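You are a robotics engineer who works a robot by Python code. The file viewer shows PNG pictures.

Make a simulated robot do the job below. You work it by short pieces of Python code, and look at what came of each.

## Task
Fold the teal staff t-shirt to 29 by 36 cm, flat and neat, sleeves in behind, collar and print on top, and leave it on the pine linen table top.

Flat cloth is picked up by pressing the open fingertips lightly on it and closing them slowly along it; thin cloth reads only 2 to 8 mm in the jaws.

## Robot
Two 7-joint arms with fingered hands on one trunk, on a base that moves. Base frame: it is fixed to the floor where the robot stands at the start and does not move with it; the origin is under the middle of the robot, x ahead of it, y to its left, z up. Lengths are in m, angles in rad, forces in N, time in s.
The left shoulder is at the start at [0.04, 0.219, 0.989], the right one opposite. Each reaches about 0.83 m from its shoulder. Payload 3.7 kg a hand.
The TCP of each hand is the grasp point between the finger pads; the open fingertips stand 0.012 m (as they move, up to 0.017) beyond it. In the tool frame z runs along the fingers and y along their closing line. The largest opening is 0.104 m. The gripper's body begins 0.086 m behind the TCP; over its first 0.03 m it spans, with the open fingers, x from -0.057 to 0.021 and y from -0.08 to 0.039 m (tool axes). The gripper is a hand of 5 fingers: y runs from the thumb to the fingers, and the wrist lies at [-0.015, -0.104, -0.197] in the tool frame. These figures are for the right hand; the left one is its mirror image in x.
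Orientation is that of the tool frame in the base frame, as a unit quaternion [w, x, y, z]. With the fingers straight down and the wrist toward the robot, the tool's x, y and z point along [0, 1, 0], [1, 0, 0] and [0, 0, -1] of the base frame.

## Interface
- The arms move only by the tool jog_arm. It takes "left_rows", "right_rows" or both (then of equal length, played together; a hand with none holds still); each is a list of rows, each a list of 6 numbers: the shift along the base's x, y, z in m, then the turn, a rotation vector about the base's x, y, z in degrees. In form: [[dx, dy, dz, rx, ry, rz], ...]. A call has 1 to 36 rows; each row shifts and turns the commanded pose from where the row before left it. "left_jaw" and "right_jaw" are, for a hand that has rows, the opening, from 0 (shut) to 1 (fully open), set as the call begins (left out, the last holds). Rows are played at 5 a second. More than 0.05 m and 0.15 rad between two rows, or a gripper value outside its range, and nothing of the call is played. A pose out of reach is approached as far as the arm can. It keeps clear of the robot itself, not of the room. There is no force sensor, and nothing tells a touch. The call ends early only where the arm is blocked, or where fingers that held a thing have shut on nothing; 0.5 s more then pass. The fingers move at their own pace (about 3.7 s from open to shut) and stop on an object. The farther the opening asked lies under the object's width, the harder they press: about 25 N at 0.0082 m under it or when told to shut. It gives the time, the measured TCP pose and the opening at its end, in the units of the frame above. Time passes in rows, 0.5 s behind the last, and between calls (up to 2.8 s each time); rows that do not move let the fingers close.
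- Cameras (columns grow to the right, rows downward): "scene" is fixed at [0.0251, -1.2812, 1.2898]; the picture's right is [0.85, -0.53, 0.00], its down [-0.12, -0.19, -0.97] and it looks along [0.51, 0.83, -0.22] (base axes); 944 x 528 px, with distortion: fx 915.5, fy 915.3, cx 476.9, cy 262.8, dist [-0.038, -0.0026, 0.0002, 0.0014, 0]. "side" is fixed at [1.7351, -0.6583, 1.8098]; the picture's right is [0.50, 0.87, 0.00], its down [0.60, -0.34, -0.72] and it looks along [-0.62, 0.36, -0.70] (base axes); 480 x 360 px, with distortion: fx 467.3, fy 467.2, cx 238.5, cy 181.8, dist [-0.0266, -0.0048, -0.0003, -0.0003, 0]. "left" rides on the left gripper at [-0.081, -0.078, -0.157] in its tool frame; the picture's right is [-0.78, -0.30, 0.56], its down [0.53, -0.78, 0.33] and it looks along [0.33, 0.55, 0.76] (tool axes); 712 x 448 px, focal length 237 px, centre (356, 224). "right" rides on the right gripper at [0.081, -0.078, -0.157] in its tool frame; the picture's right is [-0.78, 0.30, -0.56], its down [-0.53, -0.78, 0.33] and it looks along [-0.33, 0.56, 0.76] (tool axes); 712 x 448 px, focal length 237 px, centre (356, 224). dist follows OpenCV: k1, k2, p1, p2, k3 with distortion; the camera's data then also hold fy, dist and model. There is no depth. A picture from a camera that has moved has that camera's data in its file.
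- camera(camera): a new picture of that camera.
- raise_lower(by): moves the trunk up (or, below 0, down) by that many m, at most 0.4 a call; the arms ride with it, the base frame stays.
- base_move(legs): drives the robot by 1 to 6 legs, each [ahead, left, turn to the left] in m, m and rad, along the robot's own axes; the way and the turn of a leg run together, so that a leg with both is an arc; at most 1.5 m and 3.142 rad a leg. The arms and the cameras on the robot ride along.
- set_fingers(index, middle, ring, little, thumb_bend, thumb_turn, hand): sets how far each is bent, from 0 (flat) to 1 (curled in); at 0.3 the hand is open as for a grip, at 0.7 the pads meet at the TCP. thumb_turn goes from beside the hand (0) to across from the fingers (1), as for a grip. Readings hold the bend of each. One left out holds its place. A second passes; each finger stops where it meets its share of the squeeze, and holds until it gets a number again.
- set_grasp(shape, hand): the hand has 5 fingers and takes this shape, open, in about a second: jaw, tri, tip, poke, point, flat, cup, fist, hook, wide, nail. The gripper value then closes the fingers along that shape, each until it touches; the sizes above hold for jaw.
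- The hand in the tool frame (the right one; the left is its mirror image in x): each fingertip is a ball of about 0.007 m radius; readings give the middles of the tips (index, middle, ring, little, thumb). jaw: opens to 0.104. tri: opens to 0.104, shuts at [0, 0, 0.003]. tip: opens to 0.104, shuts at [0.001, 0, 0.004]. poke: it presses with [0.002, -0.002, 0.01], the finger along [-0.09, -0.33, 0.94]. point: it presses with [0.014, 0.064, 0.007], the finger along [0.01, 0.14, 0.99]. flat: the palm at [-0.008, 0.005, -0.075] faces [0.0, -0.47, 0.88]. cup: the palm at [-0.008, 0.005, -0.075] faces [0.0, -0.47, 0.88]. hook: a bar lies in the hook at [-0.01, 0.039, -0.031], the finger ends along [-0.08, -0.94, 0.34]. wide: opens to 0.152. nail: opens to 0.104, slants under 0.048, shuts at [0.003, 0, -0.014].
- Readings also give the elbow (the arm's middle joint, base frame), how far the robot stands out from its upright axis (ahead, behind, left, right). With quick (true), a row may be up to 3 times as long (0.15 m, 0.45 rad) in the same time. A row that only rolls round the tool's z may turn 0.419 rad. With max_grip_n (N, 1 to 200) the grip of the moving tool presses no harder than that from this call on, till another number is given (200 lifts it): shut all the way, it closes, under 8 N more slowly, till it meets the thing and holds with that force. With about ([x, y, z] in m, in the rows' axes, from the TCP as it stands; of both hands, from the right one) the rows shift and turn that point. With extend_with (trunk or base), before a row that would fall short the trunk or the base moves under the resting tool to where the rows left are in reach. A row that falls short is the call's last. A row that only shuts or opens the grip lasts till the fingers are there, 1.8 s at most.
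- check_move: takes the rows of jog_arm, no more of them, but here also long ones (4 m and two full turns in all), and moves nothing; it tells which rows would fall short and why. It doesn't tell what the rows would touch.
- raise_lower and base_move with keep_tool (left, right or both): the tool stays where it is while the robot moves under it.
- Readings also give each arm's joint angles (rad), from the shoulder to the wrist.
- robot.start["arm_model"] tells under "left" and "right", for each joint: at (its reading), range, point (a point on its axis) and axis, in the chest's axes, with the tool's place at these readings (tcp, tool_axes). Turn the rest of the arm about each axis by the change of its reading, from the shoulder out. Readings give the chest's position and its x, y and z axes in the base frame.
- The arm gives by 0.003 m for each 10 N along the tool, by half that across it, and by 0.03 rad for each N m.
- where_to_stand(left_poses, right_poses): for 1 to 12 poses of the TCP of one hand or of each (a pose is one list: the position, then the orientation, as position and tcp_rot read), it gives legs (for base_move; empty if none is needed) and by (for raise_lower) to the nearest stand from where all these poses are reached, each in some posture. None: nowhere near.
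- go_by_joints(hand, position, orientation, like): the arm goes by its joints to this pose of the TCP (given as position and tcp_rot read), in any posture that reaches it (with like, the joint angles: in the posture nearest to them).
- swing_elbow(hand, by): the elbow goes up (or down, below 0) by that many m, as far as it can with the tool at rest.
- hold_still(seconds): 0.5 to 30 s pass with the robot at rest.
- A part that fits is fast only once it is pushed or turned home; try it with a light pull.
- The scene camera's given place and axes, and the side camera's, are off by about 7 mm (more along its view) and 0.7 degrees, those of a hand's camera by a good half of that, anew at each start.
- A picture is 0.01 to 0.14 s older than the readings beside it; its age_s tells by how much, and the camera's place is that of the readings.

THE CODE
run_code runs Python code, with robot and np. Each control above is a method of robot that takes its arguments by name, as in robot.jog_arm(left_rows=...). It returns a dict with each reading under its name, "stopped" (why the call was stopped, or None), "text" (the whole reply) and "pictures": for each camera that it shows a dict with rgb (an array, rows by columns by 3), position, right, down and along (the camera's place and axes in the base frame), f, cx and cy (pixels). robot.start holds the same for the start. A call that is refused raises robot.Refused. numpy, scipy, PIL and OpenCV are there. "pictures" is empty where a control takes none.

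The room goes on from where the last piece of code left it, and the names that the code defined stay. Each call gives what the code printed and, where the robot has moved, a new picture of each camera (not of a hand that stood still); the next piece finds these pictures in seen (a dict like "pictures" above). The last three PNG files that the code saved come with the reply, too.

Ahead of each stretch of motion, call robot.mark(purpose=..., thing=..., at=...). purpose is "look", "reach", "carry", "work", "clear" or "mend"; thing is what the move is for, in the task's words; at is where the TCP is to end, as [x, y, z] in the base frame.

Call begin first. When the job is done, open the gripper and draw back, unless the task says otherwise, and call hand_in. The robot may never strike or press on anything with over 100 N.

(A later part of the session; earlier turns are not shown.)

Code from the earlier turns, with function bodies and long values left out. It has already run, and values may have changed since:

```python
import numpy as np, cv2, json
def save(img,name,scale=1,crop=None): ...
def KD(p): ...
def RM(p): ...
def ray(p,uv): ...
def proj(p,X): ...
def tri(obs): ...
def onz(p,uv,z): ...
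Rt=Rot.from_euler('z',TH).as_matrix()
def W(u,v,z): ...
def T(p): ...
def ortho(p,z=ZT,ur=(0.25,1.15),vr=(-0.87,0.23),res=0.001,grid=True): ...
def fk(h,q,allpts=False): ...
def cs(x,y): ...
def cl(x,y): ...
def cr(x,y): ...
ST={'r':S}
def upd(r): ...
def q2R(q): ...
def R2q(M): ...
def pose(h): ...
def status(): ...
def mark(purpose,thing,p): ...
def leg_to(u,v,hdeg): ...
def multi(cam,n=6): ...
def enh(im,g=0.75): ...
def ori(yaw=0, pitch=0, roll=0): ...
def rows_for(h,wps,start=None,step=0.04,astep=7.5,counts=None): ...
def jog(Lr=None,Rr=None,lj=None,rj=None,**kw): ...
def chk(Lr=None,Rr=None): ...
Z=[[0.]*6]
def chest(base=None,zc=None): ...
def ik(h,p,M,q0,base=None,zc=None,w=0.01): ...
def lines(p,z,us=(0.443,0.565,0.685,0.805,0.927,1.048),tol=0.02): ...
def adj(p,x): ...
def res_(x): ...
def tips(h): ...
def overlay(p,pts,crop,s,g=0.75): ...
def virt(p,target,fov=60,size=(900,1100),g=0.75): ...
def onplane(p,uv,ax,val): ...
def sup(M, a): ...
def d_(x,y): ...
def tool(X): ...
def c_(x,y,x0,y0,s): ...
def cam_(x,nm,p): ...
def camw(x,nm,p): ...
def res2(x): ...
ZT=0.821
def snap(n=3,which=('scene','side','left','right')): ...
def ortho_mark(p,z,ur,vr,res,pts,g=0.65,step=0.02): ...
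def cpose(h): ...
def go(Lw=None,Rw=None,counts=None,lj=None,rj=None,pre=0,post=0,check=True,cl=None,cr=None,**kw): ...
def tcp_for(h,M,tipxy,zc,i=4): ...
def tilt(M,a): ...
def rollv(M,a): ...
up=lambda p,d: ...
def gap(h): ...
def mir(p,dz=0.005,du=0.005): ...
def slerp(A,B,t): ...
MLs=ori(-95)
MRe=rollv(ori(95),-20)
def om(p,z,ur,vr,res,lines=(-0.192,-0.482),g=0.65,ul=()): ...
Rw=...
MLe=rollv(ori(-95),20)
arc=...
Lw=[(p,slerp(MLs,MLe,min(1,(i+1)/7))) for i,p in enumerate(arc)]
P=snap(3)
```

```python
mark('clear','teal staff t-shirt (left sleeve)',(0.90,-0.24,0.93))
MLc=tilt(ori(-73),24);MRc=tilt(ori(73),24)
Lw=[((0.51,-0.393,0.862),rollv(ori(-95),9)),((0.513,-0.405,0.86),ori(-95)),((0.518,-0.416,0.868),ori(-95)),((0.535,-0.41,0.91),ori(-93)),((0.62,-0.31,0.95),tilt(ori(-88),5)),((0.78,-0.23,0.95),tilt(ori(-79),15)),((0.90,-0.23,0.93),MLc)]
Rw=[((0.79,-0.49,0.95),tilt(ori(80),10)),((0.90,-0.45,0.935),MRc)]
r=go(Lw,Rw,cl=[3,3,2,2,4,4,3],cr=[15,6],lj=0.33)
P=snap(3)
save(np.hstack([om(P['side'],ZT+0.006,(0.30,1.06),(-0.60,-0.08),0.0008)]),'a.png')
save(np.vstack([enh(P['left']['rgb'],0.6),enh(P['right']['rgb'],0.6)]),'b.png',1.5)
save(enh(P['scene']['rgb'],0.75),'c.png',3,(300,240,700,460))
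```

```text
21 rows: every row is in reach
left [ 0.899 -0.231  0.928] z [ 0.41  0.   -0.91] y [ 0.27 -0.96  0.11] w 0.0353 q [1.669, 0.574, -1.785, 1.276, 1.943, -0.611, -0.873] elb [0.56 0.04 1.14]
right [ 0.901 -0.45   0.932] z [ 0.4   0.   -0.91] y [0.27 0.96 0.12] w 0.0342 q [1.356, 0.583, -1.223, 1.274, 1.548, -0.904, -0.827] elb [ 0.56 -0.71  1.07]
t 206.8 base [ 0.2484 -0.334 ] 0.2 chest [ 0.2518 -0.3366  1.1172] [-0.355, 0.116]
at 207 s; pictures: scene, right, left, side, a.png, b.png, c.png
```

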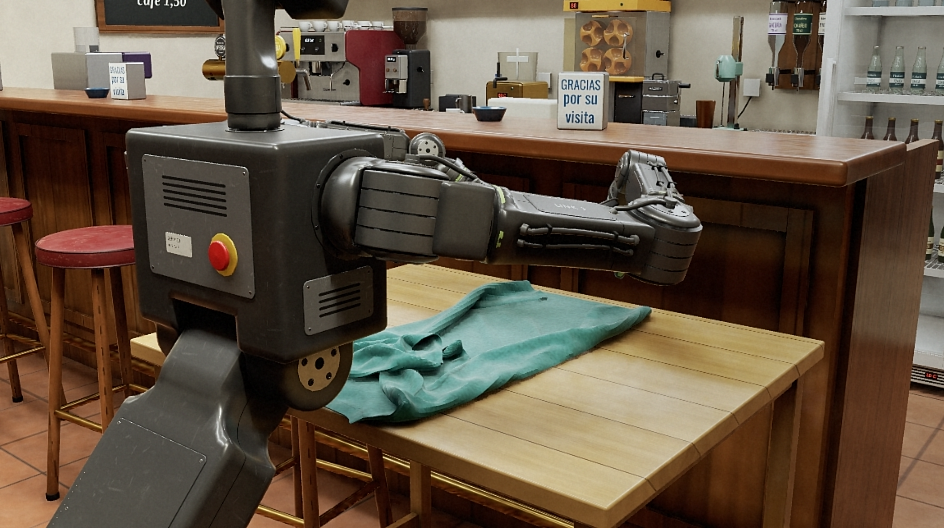

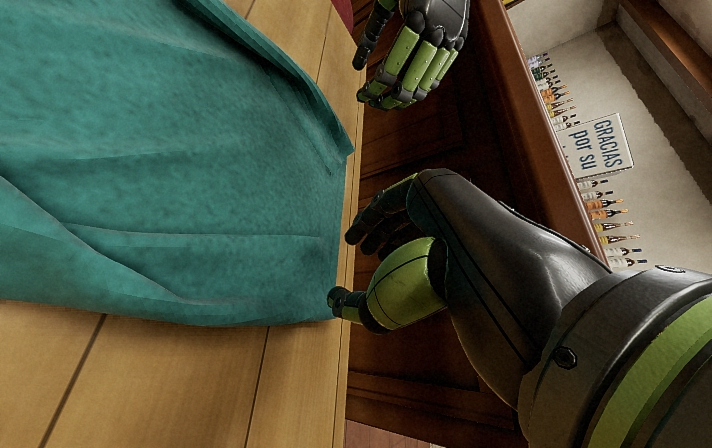

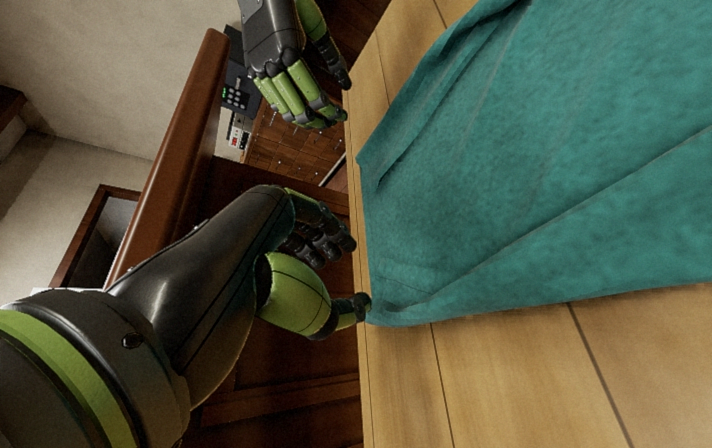

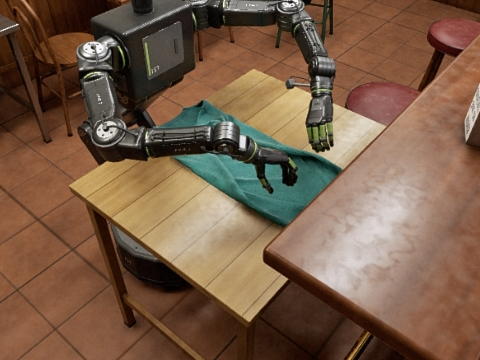

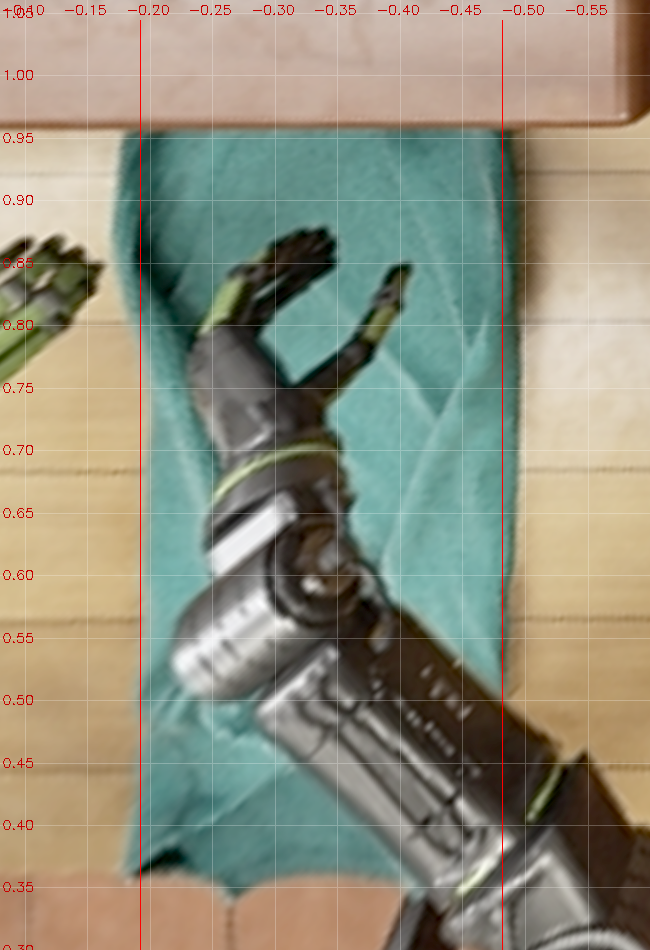

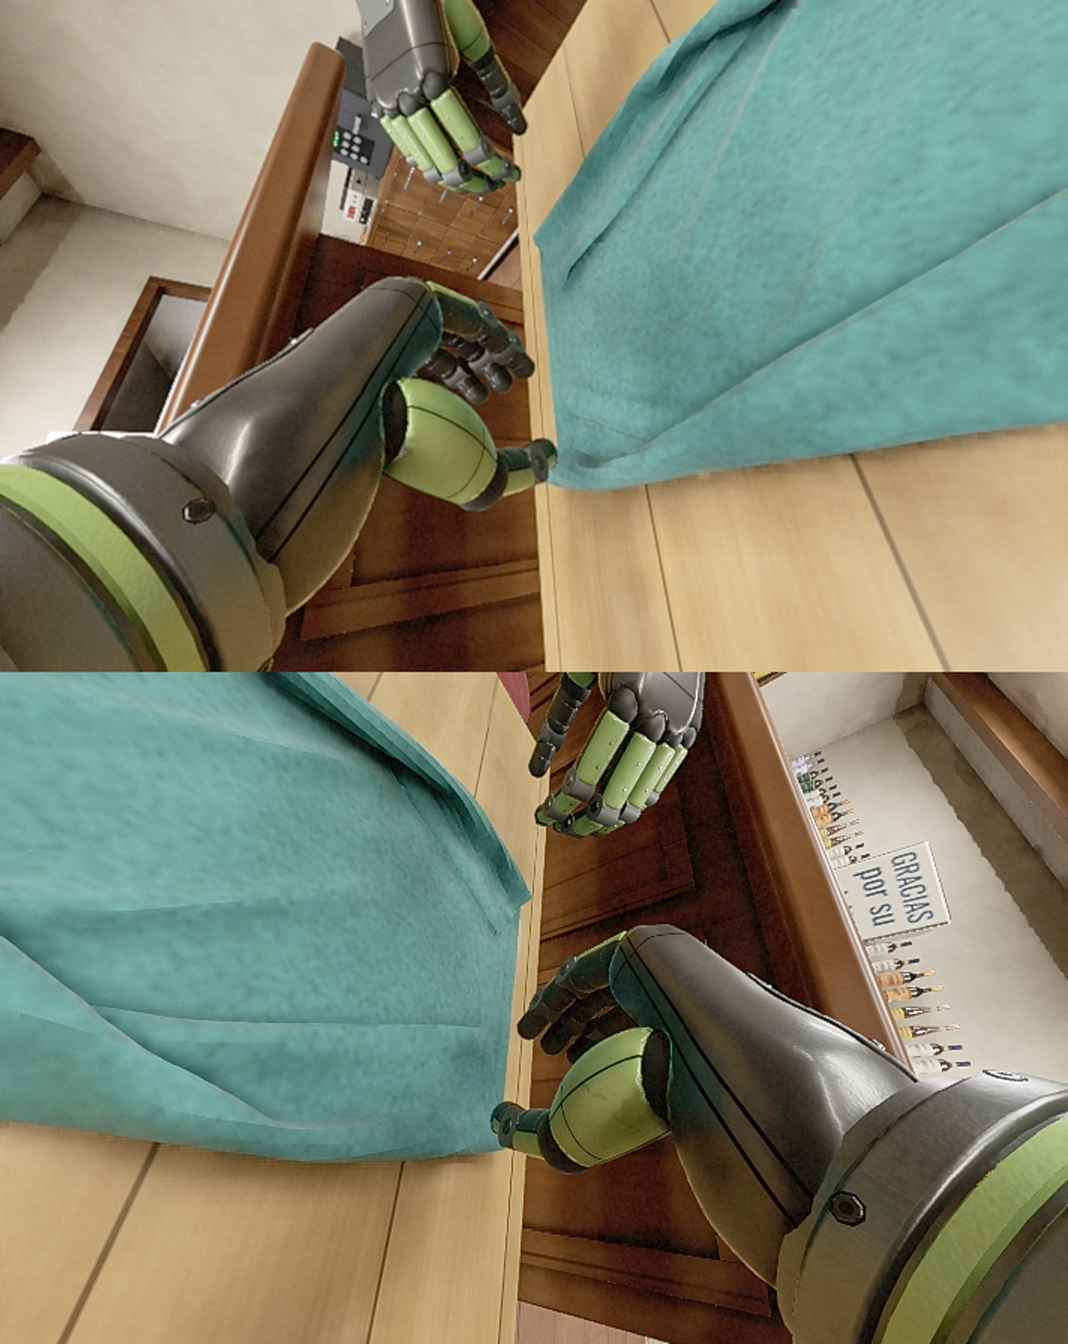

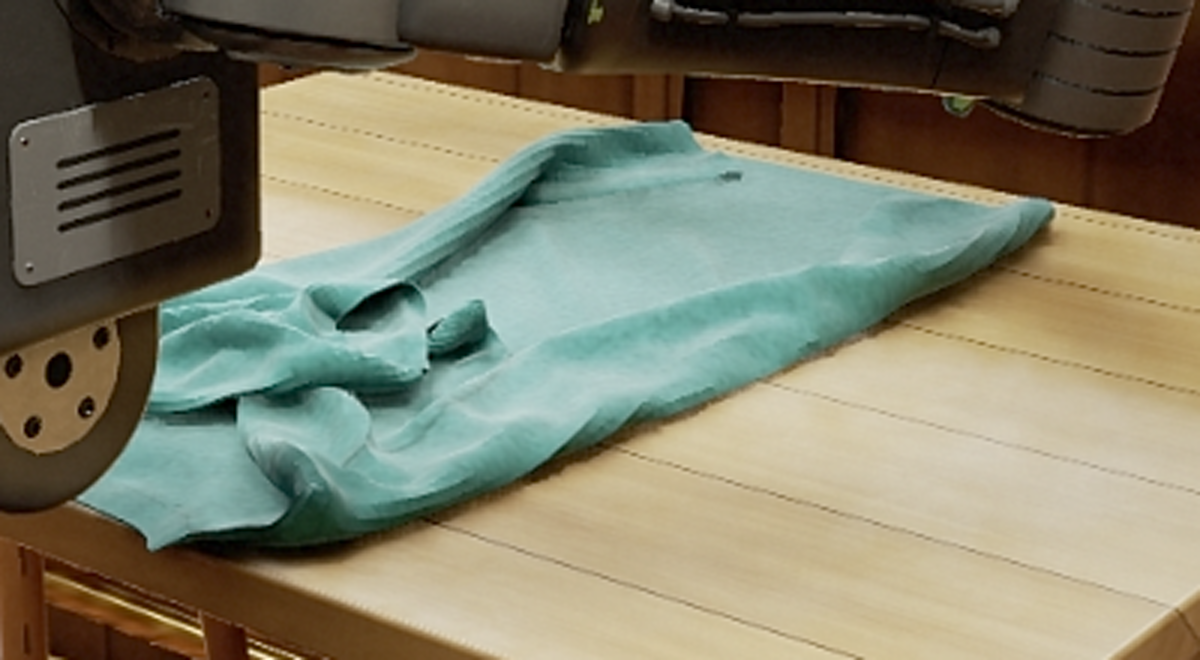

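```python
P=snap(6)
def clahe(im,c=4):
    lab=cv2.cvtColor(im,cv2.COLOR_RGB2LAB);lab[...,0]=cv2.createCLAHE(c,(3,3)).apply(lab[...,0]);return cv2.cvtColor(lab,cv2.COLOR_LAB2RGB)
def crop(p,box,s,c=3):
    x0,y0,x1,y1=box;return clahe(cv2.resize(enh(p['rgb'],0.7)[y0:y1,x0:x1],None,fx=s,fy=s,interpolation=cv2.INTER_CUBIC),c)
save(crop(P['left'],(340,60,560,340),4),'a.png')
save(crop(P['right'],(140,60,370,340),4),'b.png')
save(crop(P['scene'],(470,270,660,350),7),'c.png')
```

```text
at 207 s; pictures: a.png, b.png, c.png
```

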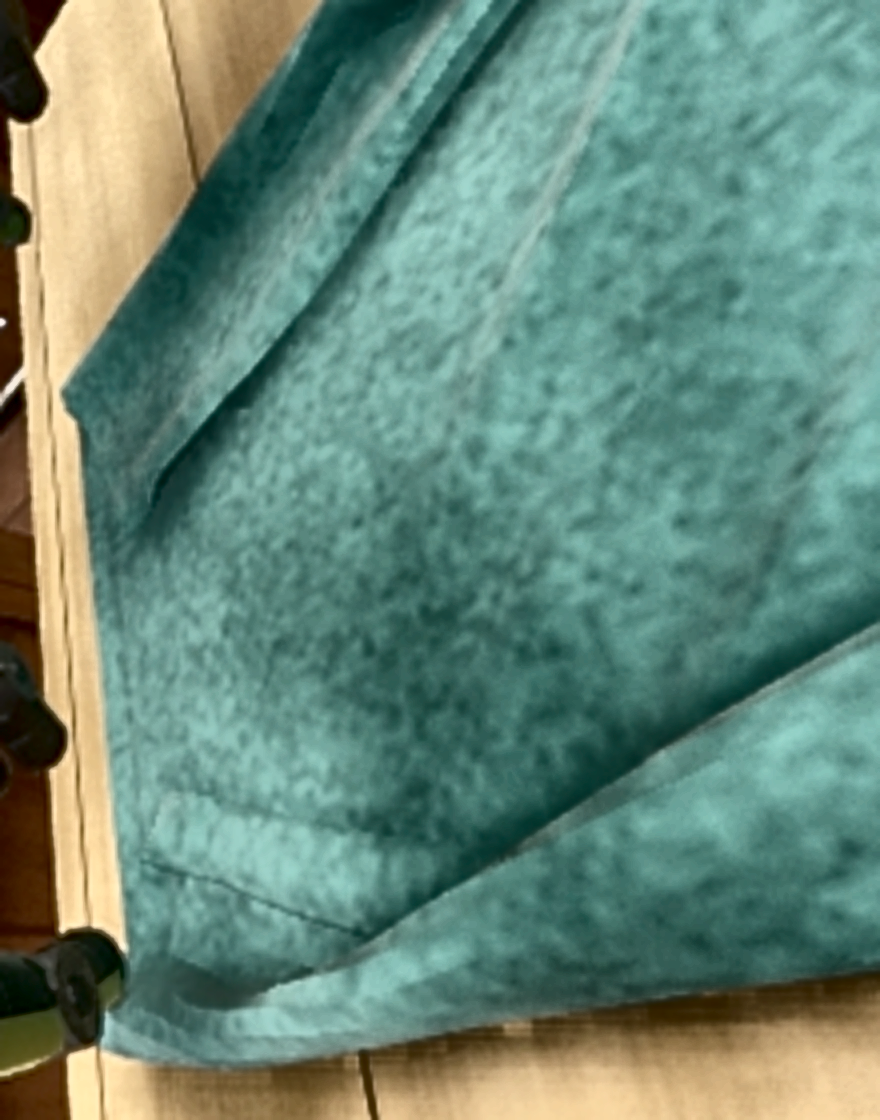

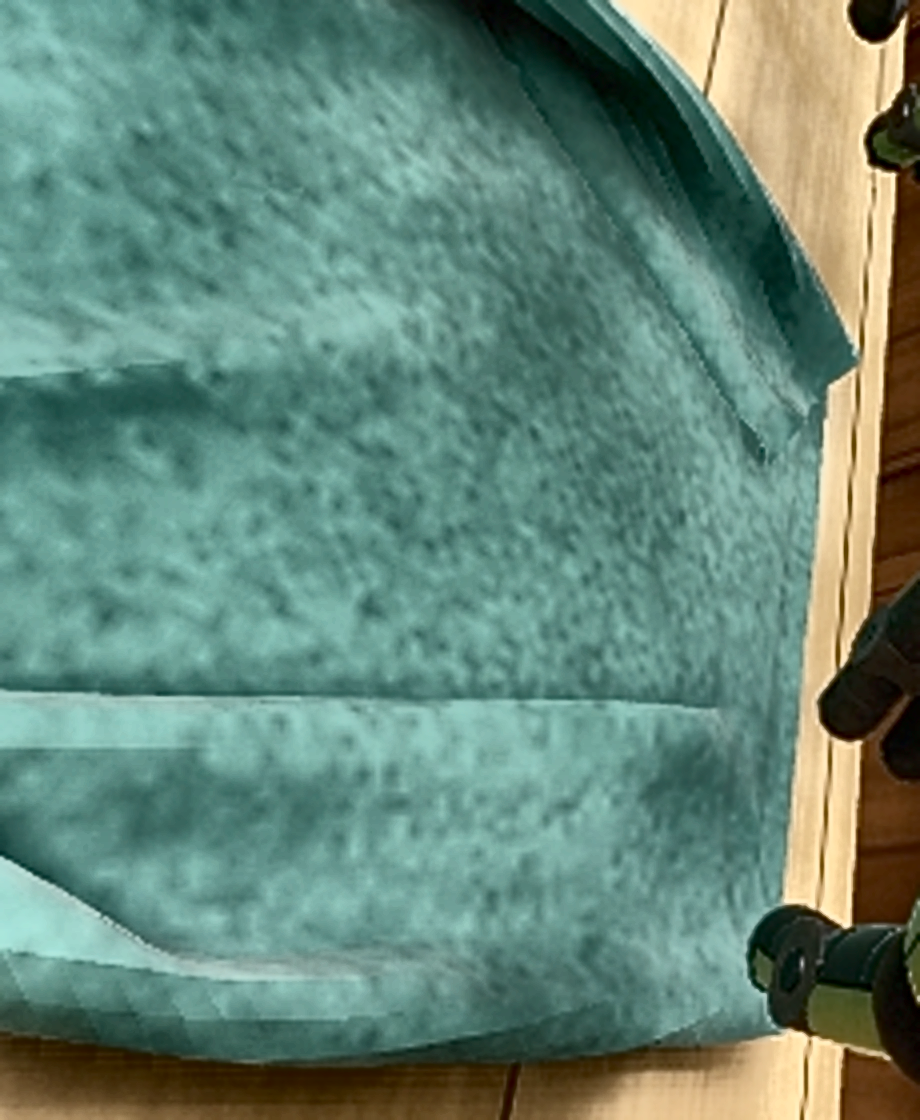

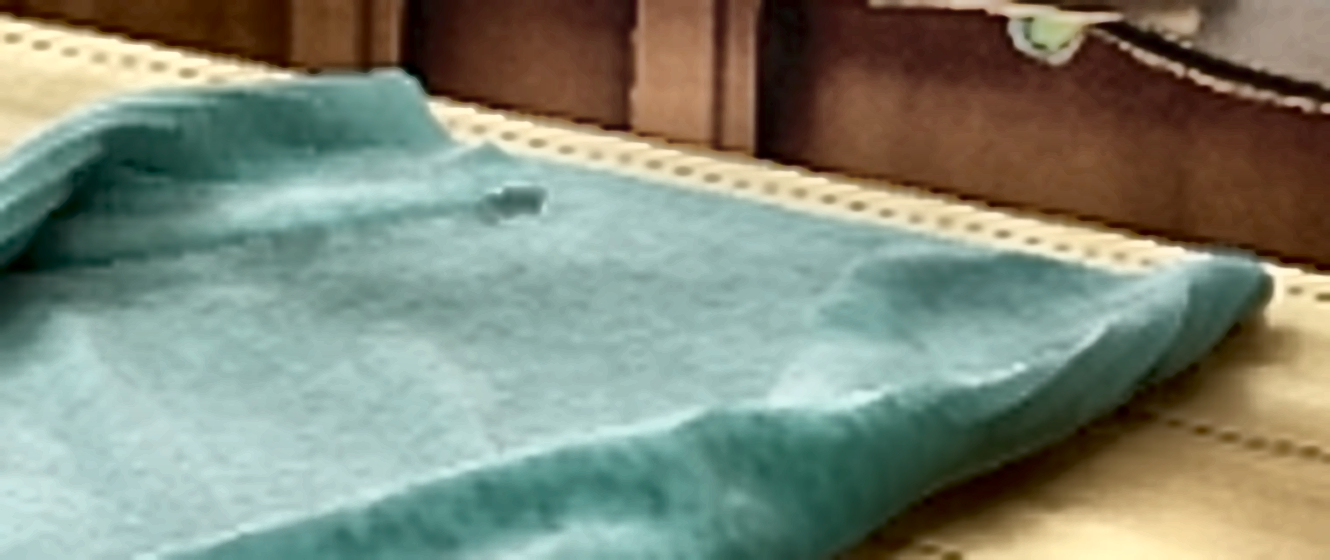

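```python
def px(box,s,x,y): return (box[0]+(x+.5)/s-.5,box[1]+(y+.5)/s-.5)
bL=(340,60);bR=(140,60);bS=(470,270)
for name,obs in {
 'L corner':[(P['left'],px(bL,4,165,795)),(P['right'],px(bR,4,770,450)),(P['scene'],px(bS,7,545,188))],
 'L corner2':[(P['left'],px(bL,4,165,795)),(P['right'],px(bR,4,770,450))],
 'L seam end':[(P['left'],px(bL,4,140,858)),(P['right'],px(bR,4,815,405)),(P['scene'],px(bS,7,487,146))],
 'L loop top':[(P['left'],px(bL,4,100,1030)),(P['right'],px(bR,4,858,355)),(P['scene'],px(bS,7,405,72))],
 'R corner':[(P['left'],px(bL,4,150,505)),(P['right'],px(bR,4,720,712))],
 'R loop top':[(P['left'],px(bL,4,66,392)),(P['right'],px(bR,4,780,1020)),(P['scene'],px(bS,7,1255,260))]}.items():
    X,e=tri(obs);print(name,T(X).round(4),e)
# stereo of the cloth surface between the hand cameras
def surf(pa,pb,pts,zs,w=0.012,res=0.001):
    out=[]
    ga=cv2.GaussianBlur(pa['rgb'].astype(np.float32).mean(2),(0,0),0.7);gb=cv2.GaussianBlur(pb['rgb'].astype(np.float32).mean(2),(0,0),0.7)
    ga=ga-cv2.GaussianBlur(ga,(0,0),4);gb=gb-cv2.GaussianBlur(gb,(0,0),4)
    d=np.arange(-w,w+1e-9,res);DU,DV=np.meshgrid(d,d)
    for u,v in pts:
        sc=[]
        for z in zs:
            X=np.stack([u+DU.ravel(),v+DV.ravel(),np.full(DU.size,z)],1)@Rt.T
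            a=proj(pa,X).astype(np.float32);b=proj(pb,X).astype(np.float32)
            A=cv2.remap(ga,a[:,0].reshape(DU.shape),a[:,1].reshape(DU.shape),cv2.INTER_LINEAR);B=cv2.remap(gb,b[:,0].reshape(DU.shape),b[:,1].reshape(DU.shape),cv2.INTER_LINEAR)
            sc.append(np.corrcoef(A.ravel(),B.ravel())[0,1])
        i=int(np.nanargmax(sc));out.append((zs[i],sc[i]))
    return out
zs=np.arange(0.815,0.85,0.0005)
pts=[(u,v) for u in (0.85,0.9,0.95) for v in (-0.25,-0.30,-0.34,-0.37,-0.43)]
for p_,o in zip(pts,surf(P['left'],P['right'],pts,zs,0.016)): print(p_,'%.4f %.2f'%o)
```

```text
L corner [ 0.976  -0.2756  0.8305] [0.0019, 0.0043, 0.0038]
L corner2 [ 0.9729 -0.2742  0.8333] [0.0021, 0.0021]
L seam end [ 0.9818 -0.2539  0.8404] [0.003, 0.0078, 0.0053]
L loop top [ 1.0087 -0.2059  0.8438] [0.0037, 0.0044, 0.0036]
R corner [ 0.9646 -0.3852  0.8321] [0.0029, 0.0029]
R loop top [ 1.0083 -0.4743  0.8354] [0.0037, 0.0016, 0.0022]
(0.85, -0.25) 0.8285 0.41
(0.85, -0.3) 0.8270 0.40
(0.85, -0.34) 0.8265 0.26
(0.85, -0.37) 0.8245 0.51
(0.85, -0.43) 0.8250 0.47
(0.9, -0.25) 0.8335 0.26
(0.9, -0.3) 0.8155 0.24
(0.9, -0.34) 0.8170 0.21
(0.9, -0.37) 0.8170 0.24
(0.9, -0.43) 0.8370 0.13
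(0.95, -0.25) 0.8370 0.28
(0.95, -0.3) 0.8205 0.23
(0.95, -0.34) 0.8490 0.30
(0.95, -0.37) 0.8260 0.34
(0.95, -0.43) 0.8380 0.13
at 207 s; pictures: none, as the robot has not moved
```

```python
MLf=rollv(tilt(ori(-78),28),8);MRf=rollv(tilt(ori(78),28),-8)
pL=tcp_for('left',MLf,(0.948,-0.277),0.8275,0);pR=tcp_for('right',MRf,(0.948,-0.384),0.833,0)
tl=pL+np.array(ST['r']['left_fingertips'])@MLf.T;tr=pR+np.array(ST['r']['right_fingertips'])@MRf.T
print(pL,pR);print((tl-[0,0,.007]).round(4));print((tr-[0,0,.007]).round(4))
a=clahe(ortho_mark(P['left'],0.831,(0.84,1.04),(-0.36,-0.16),0.0003,[tl[0],tl[4]]),2);b=clahe(ortho_mark(P['right'],0.831,(0.84,1.04),(-0.52,-0.32),0.0003,[tr[0],tr[4]]),2)
save(np.hstack([a,b]),'a.png')
for h,p,M,s in (('left',pL,MLf,1),('right',pR,MRf,-1)):
    q=ST['r'][h+'_joint angles']
    for pp,MM in ((p,M),(p+[0.035,0.03*s,0.06],rollv(tilt(ori(-72*s),32),8*s)),(p+[0.038,-0.005*s,0.012],rollv(tilt(ori(-72*s),34),8*s))):
        q,e,el=ik(h,pp,MM,q);print(h,pp.round(3),'%.4f'%e,q.round(2))
```

```text
[ 0.94600176 -0.2534484   0.84211243] [ 0.94636047 -0.40948315  0.84681842]
[[ 0.948  -0.277   0.8275]
 [ 0.9621 -0.2756  0.8358]
 [ 0.9741 -0.2751  0.8468]
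 [ 0.9812 -0.2744  0.8653]
 [ 0.9421 -0.2285  0.8335]]
[[ 0.948  -0.384   0.833 ]
 [ 0.962  -0.3872  0.8411]
 [ 0.9743 -0.3887  0.8514]
 [ 0.9814 -0.3871  0.8699]
 [ 0.9432 -0.4352  0.8387]]
left [ 0.946 -0.253  0.842] 0.0008 [ 1.5   0.32 -1.78  0.9   1.92 -0.61 -1.15]
left [ 0.981 -0.223  0.902] 0.0001 [ 1.55  0.35 -1.72  0.84  1.95 -0.61 -1.18]
left [ 0.984 -0.258  0.854] 0.0001 [ 1.47  0.26 -1.74  0.77  1.92 -0.5  -1.19]
right [ 0.946 -0.409  0.847] 0.0006 [ 1.31  0.31 -1.31  0.91  1.47 -0.81 -1.08]
right [ 0.981 -0.439  0.907] 0.0001 [ 1.38  0.33 -1.26  0.85  1.49 -0.8  -1.1 ]
right [ 0.984 -0.404  0.859] 0.0001 [ 1.31  0.25 -1.28  0.78  1.45 -0.67 -1.11]
at 207 s; pictures: a.png
```

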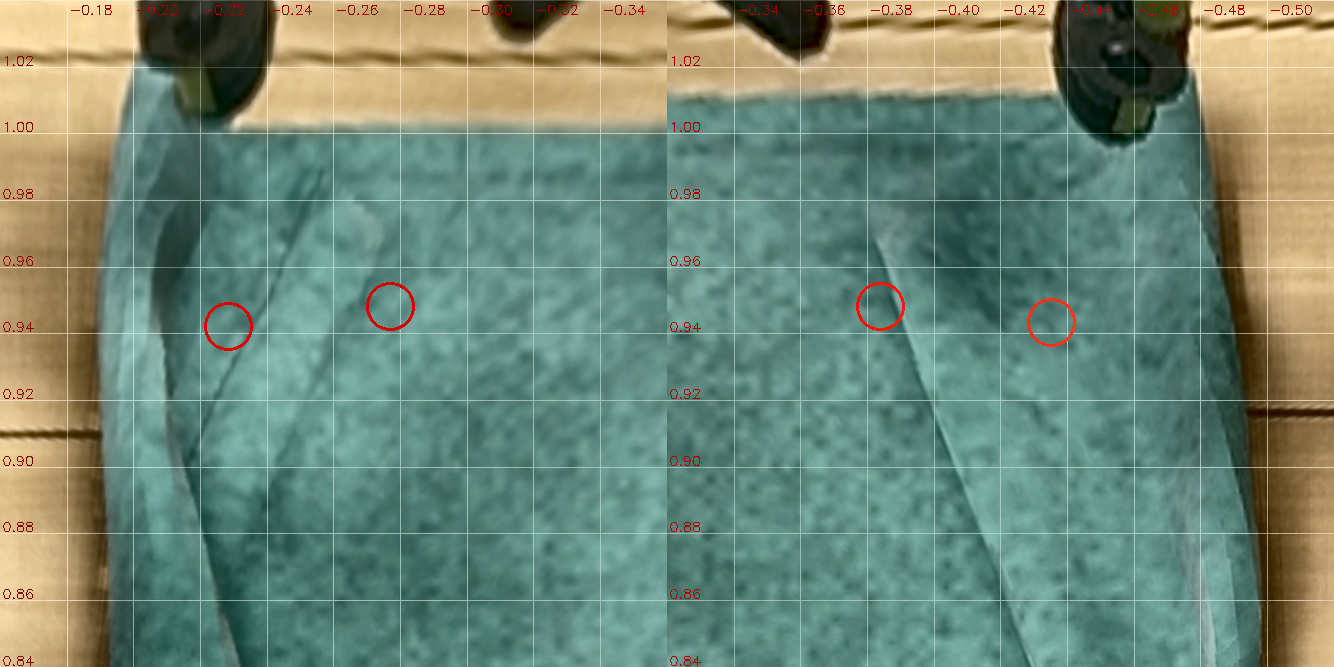

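```python
MLf=rollv(tilt(ori(-78),28),4);MRf=rollv(tilt(ori(78),28),-4)
pL=tcp_for('left',MLf,(0.950,-0.278),0.8275+0.0015,0);pR=tcp_for('right',MRf,(0.950,-0.379),0.833+0.0015,0)
mark('reach','teal staff t-shirt (hem corners of the side flaps)',pL)
r=go([(up(pL,0.03)+[-0.008,0,0],MLf),(up(pL,0.006),MLf),(pL,MLf)],[(up(pR,0.03)+[-0.008,0,0],MRf),(up(pR,0.006),MRf),(pR,MRf)],counts=[3,1,2])
print(pL.round(4),pR.round(4));print(pose('left')[0].round(4),pose('right')[0].round(4))
for h in ('left','right'): print((np.array([T(t) for t in tips(h)])-[0,0,0.007]).round(4)[[0,4]])
P=snap(4)
save(crop(P['left'],(290,70,510,350),4,2),'a.png')
save(crop(P['right'],(190,70,420,350),4,2),'b.png')
save(crop(P['scene'],(470,250,660,350),6,2),'c.png')
```

```text
6 rows: every row is in reach
left [ 0.947 -0.255  0.842] z [ 0.47  0.06 -0.88] y [ 0.18 -0.98  0.03] w 0.0353 q [1.447, 0.342, -1.682, 0.892, 1.946, -0.613, -1.218] elb [ 0.59 -0.03  1.08]
right [ 0.949 -0.405  0.845] z [ 0.47 -0.06 -0.88] y [0.18 0.98 0.03] w 0.0342 q [1.283, 0.312, -1.271, 0.888, 1.538, -0.784, -1.136] elb [ 0.59 -0.63  1.04]
t 209.1 base [ 0.2484 -0.334 ] 0.2 chest [ 0.2522 -0.3363  1.1172] [-0.355, 0.116]
[ 0.948 -0.254  0.842] [ 0.9484 -0.4049  0.8465]
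[ 0.9475 -0.255   0.8416] [ 0.9493 -0.405   0.8447]
[[ 0.9495 -0.2791  0.8287]
 [ 0.9436 -0.2302  0.8311]]
[[ 0.951  -0.3791  0.8328]
 [ 0.9467 -0.43    0.8348]]
at 209 s; pictures: scene, right, left, side, a.png, b.png, c.png
```

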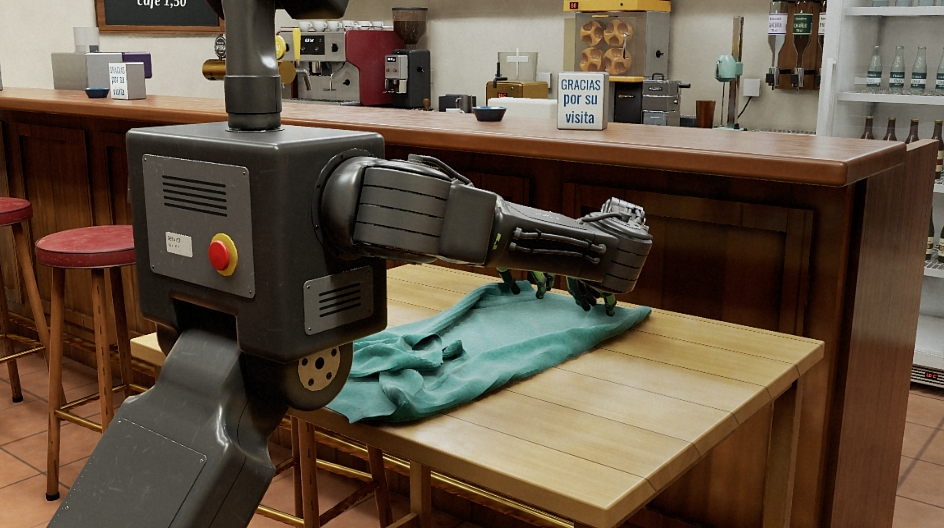

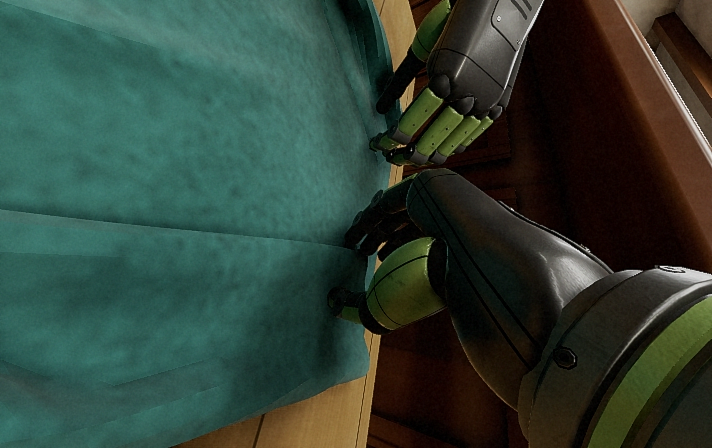

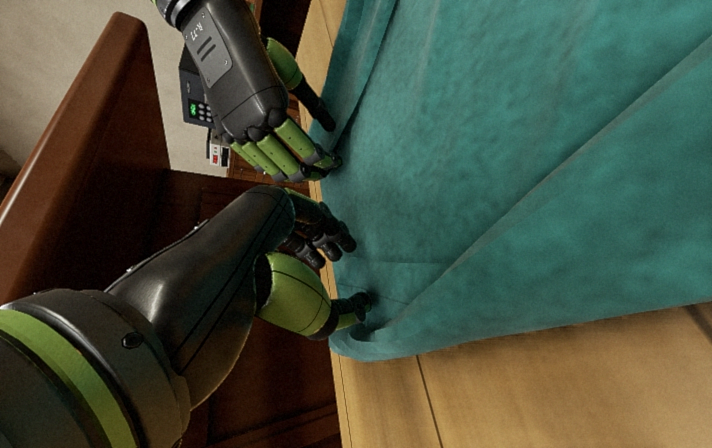

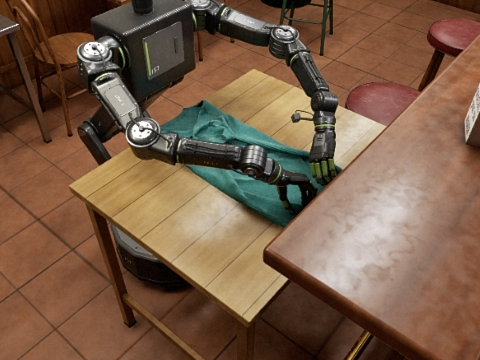

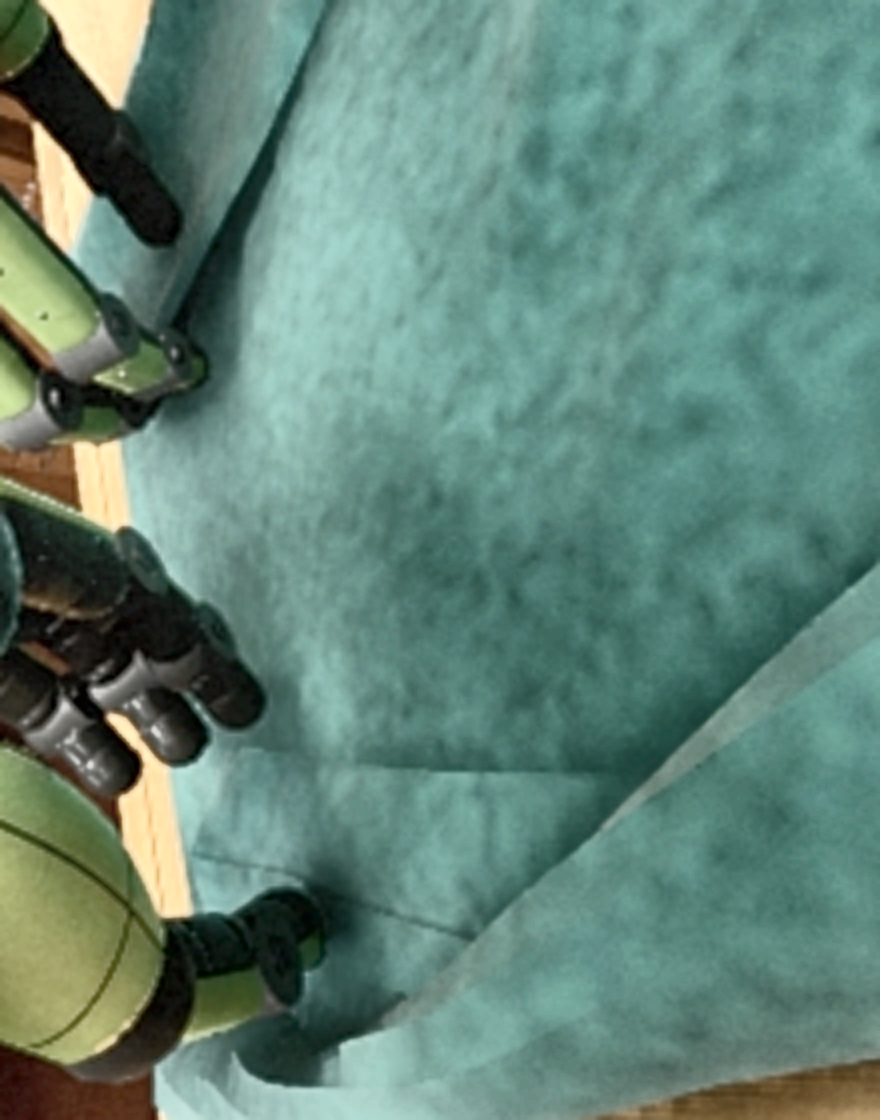

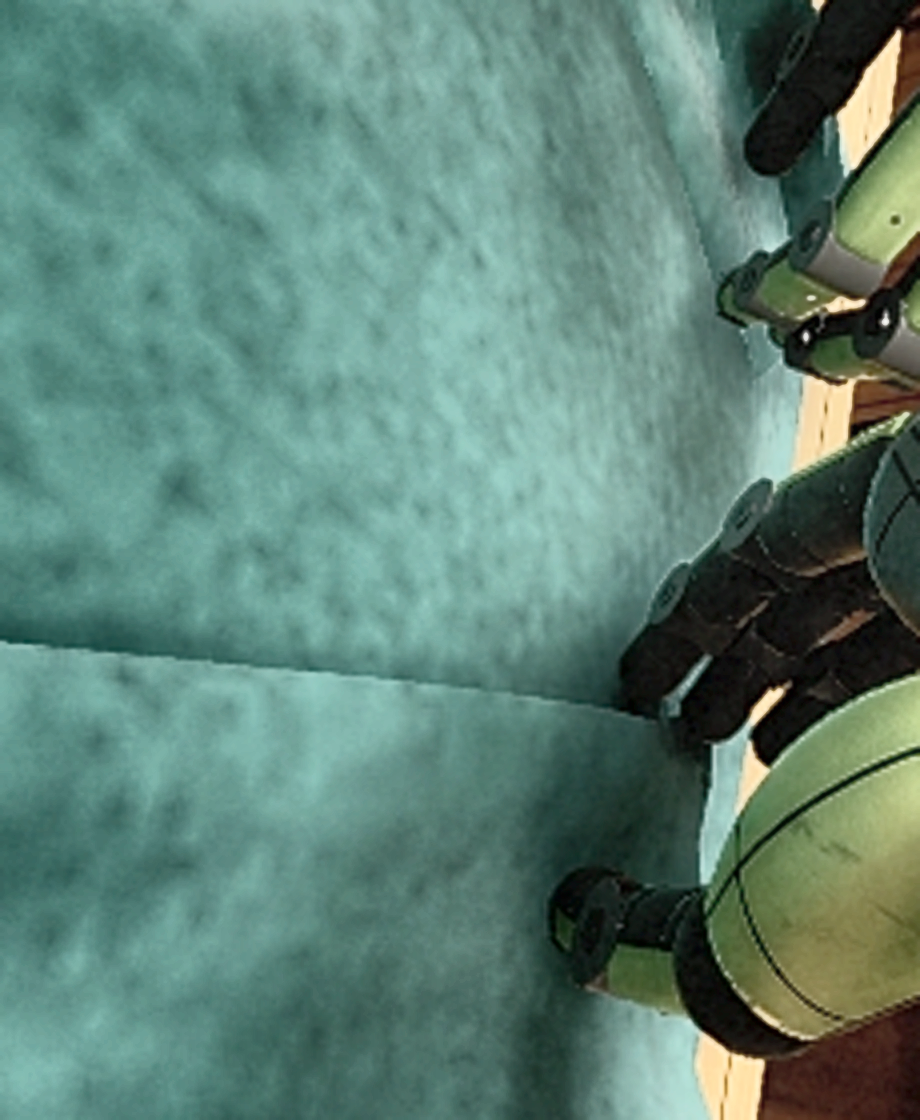

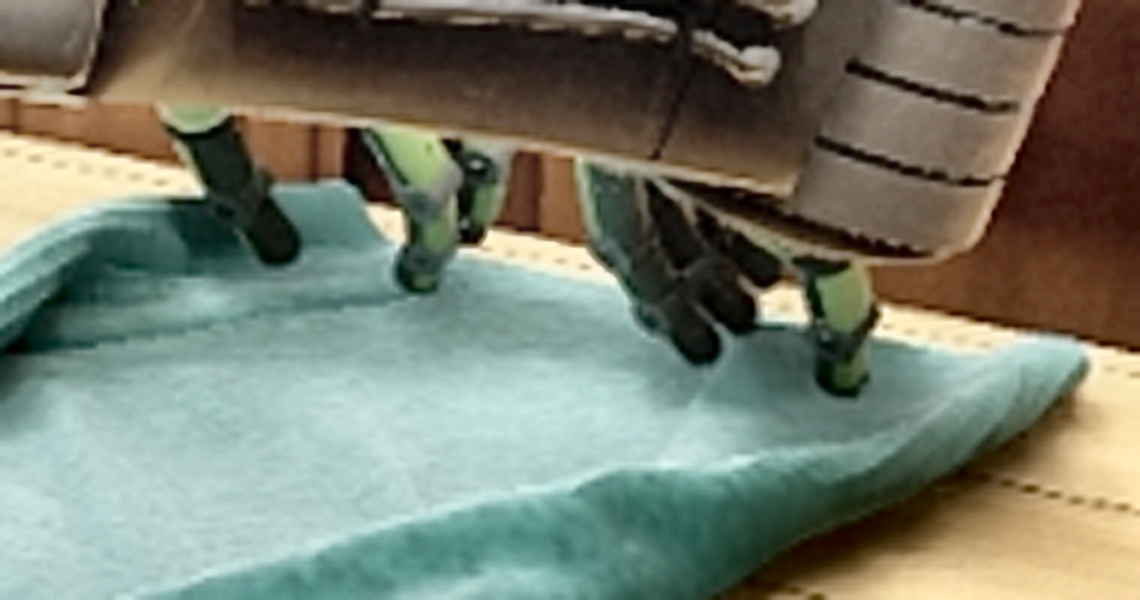

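```python
bL=(290,70);bR=(190,70);bS=(470,250)
def line3(pa,a1,a2,pb,b1,b2):
    o,d1=ray(pa,a1);_,d2=ray(pa,a2);n=np.cross(d1,d2)
    out=[]
    for b in (b1,b2):
        ob,db=ray(pb,b);t=n@(o-ob)/(n@db);out.append(T(ob+t*db).round(4))
    return out
print('L edge',line3(P['left'],px(bL,4,330,765),px(bL,4,600,774),P['right'],px(bR,4,712,272),px(bR,4,668,150)))
print('R edge',line3(P['right'],px(bR,4,600,703),px(bR,4,250,665),P['left'],px(bL,4,178,315),px(bL,4,262,160)))
for name,obs in {
 'L index':[(P['left'],px(bL,4,238,700)),(P['right'],px(bR,4,740,300))],
 'L thumb':[(P['left'],px(bL,4,295,920)),(P['right'],px(bR,4,770,150))],
 'R index':[(P['left'],px(bL,4,186,368)),(P['right'],px(bR,4,648,688))],
 'R thumb':[(P['left'],px(bL,4,156,222)),(P['right'],px(bR,4,583,902))]}.items():
    X,e=tri(obs);print(name,T(X).round(4),e)
pts=[(u,v) for u in (0.86,0.89,0.92) for v in (-0.285,-0.31,-0.33,-0.35,-0.37)]
for p_,o in zip(pts,surf(P['left'],P['right'],pts,zs,0.018)): print(p_,'%.4f %.2f'%o)
```

```text
L edge [array([ 0.9506, -0.2642,  0.8313]), array([ 0.9214, -0.2522,  0.831 ])]
R edge [array([ 0.9455, -0.3911,  0.8319]), array([ 0.9042, -0.4056,  0.8246])]
L index [ 0.9492 -0.2774  0.8388] [0.0033, 0.0033]
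L thumb [ 0.9428 -0.2288  0.8414] [0.0044, 0.0044]
R index [ 0.9569 -0.3816  0.8301] [0.0038, 0.0038]
R thumb [ 0.9483 -0.4296  0.8335] [0.0022, 0.0022]
(0.86, -0.285) 0.8200 0.16
(0.86, -0.31) 0.8190 0.21
(0.86, -0.33) 0.8465 0.18
(0.86, -0.35) 0.8295 0.27
(0.86, -0.37) 0.8295 0.18
(0.89, -0.285) 0.8495 0.22
(0.89, -0.31) 0.8360 0.21
(0.89, -0.33) 0.8300 0.16
(0.89, -0.35) 0.8300 0.23
(0.89, -0.37) 0.8300 0.15
(0.92, -0.285) 0.8395 0.22
(0.92, -0.31) 0.8275 0.24
(0.92, -0.33) 0.8485 0.14
(0.92, -0.35) 0.8190 0.21
(0.92, -0.37) 0.8200 0.09
at 209 s; pictures: none, as the robot has not moved
```

```python
pL2=pL+[0,0.002,-0.0042]
mark('work','teal staff t-shirt (pinch the flap corners)',pL2)
r=go([(pL2,MLf)],[(pR,MRf)],counts=[1])
r=jog(Z*2,Z*2,lj=0,rj=0);status();print(gap('left'),gap('right'))
P=snap(4)
save(crop(P['left'],(290,70,510,350),4,2),'a.png')
save(crop(P['right'],(190,70,420,350),4,2),'b.png')
save(crop(P['scene'],(470,250,660,350),6,2),'c.png')
```

```text
1 rows: every row is in reach
left [ 0.948 -0.253  0.837] z [ 0.47  0.06 -0.88] y [ 0.18 -0.98  0.03] w 0.0353 q [1.435, 0.344, -1.676, 0.887, 1.948, -0.611, -1.232] elb [ 0.59 -0.03  1.07]
right [ 0.949 -0.405  0.844] z [ 0.47 -0.06 -0.88] y [0.18 0.98 0.03] w 0.0342 q [1.283, 0.312, -1.271, 0.888, 1.538, -0.784, -1.136] elb [ 0.59 -0.63  1.04]
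t 209.7 base [ 0.2484 -0.334 ] 0.2 chest [ 0.2523 -0.3364  1.1172] [-0.355, 0.116]
left [ 0.947 -0.253  0.837] z [ 0.47  0.06 -0.88] y [ 0.18 -0.98  0.03] w 0.0 q [1.435, 0.344, -1.676, 0.885, 1.948, -0.611, -1.232] elb [ 0.59 -0.03  1.07]
right [ 0.949 -0.405  0.845] z [ 0.47 -0.06 -0.88] y [0.18 0.98 0.03] w 0.0 q [1.283, 0.312, -1.271, 0.888, 1.538, -0.784, -1.134] elb [ 0.59 -0.63  1.04]
t 212.6 base [ 0.2484 -0.334 ] 0.2 chest [ 0.252  -0.3364  1.1172] [-0.355, 0.116]
(0.0097, 0.0098) (0.0134, 0.0075)
at 218 s; pictures: scene, right, left, side, a.png, b.png, c.png
```

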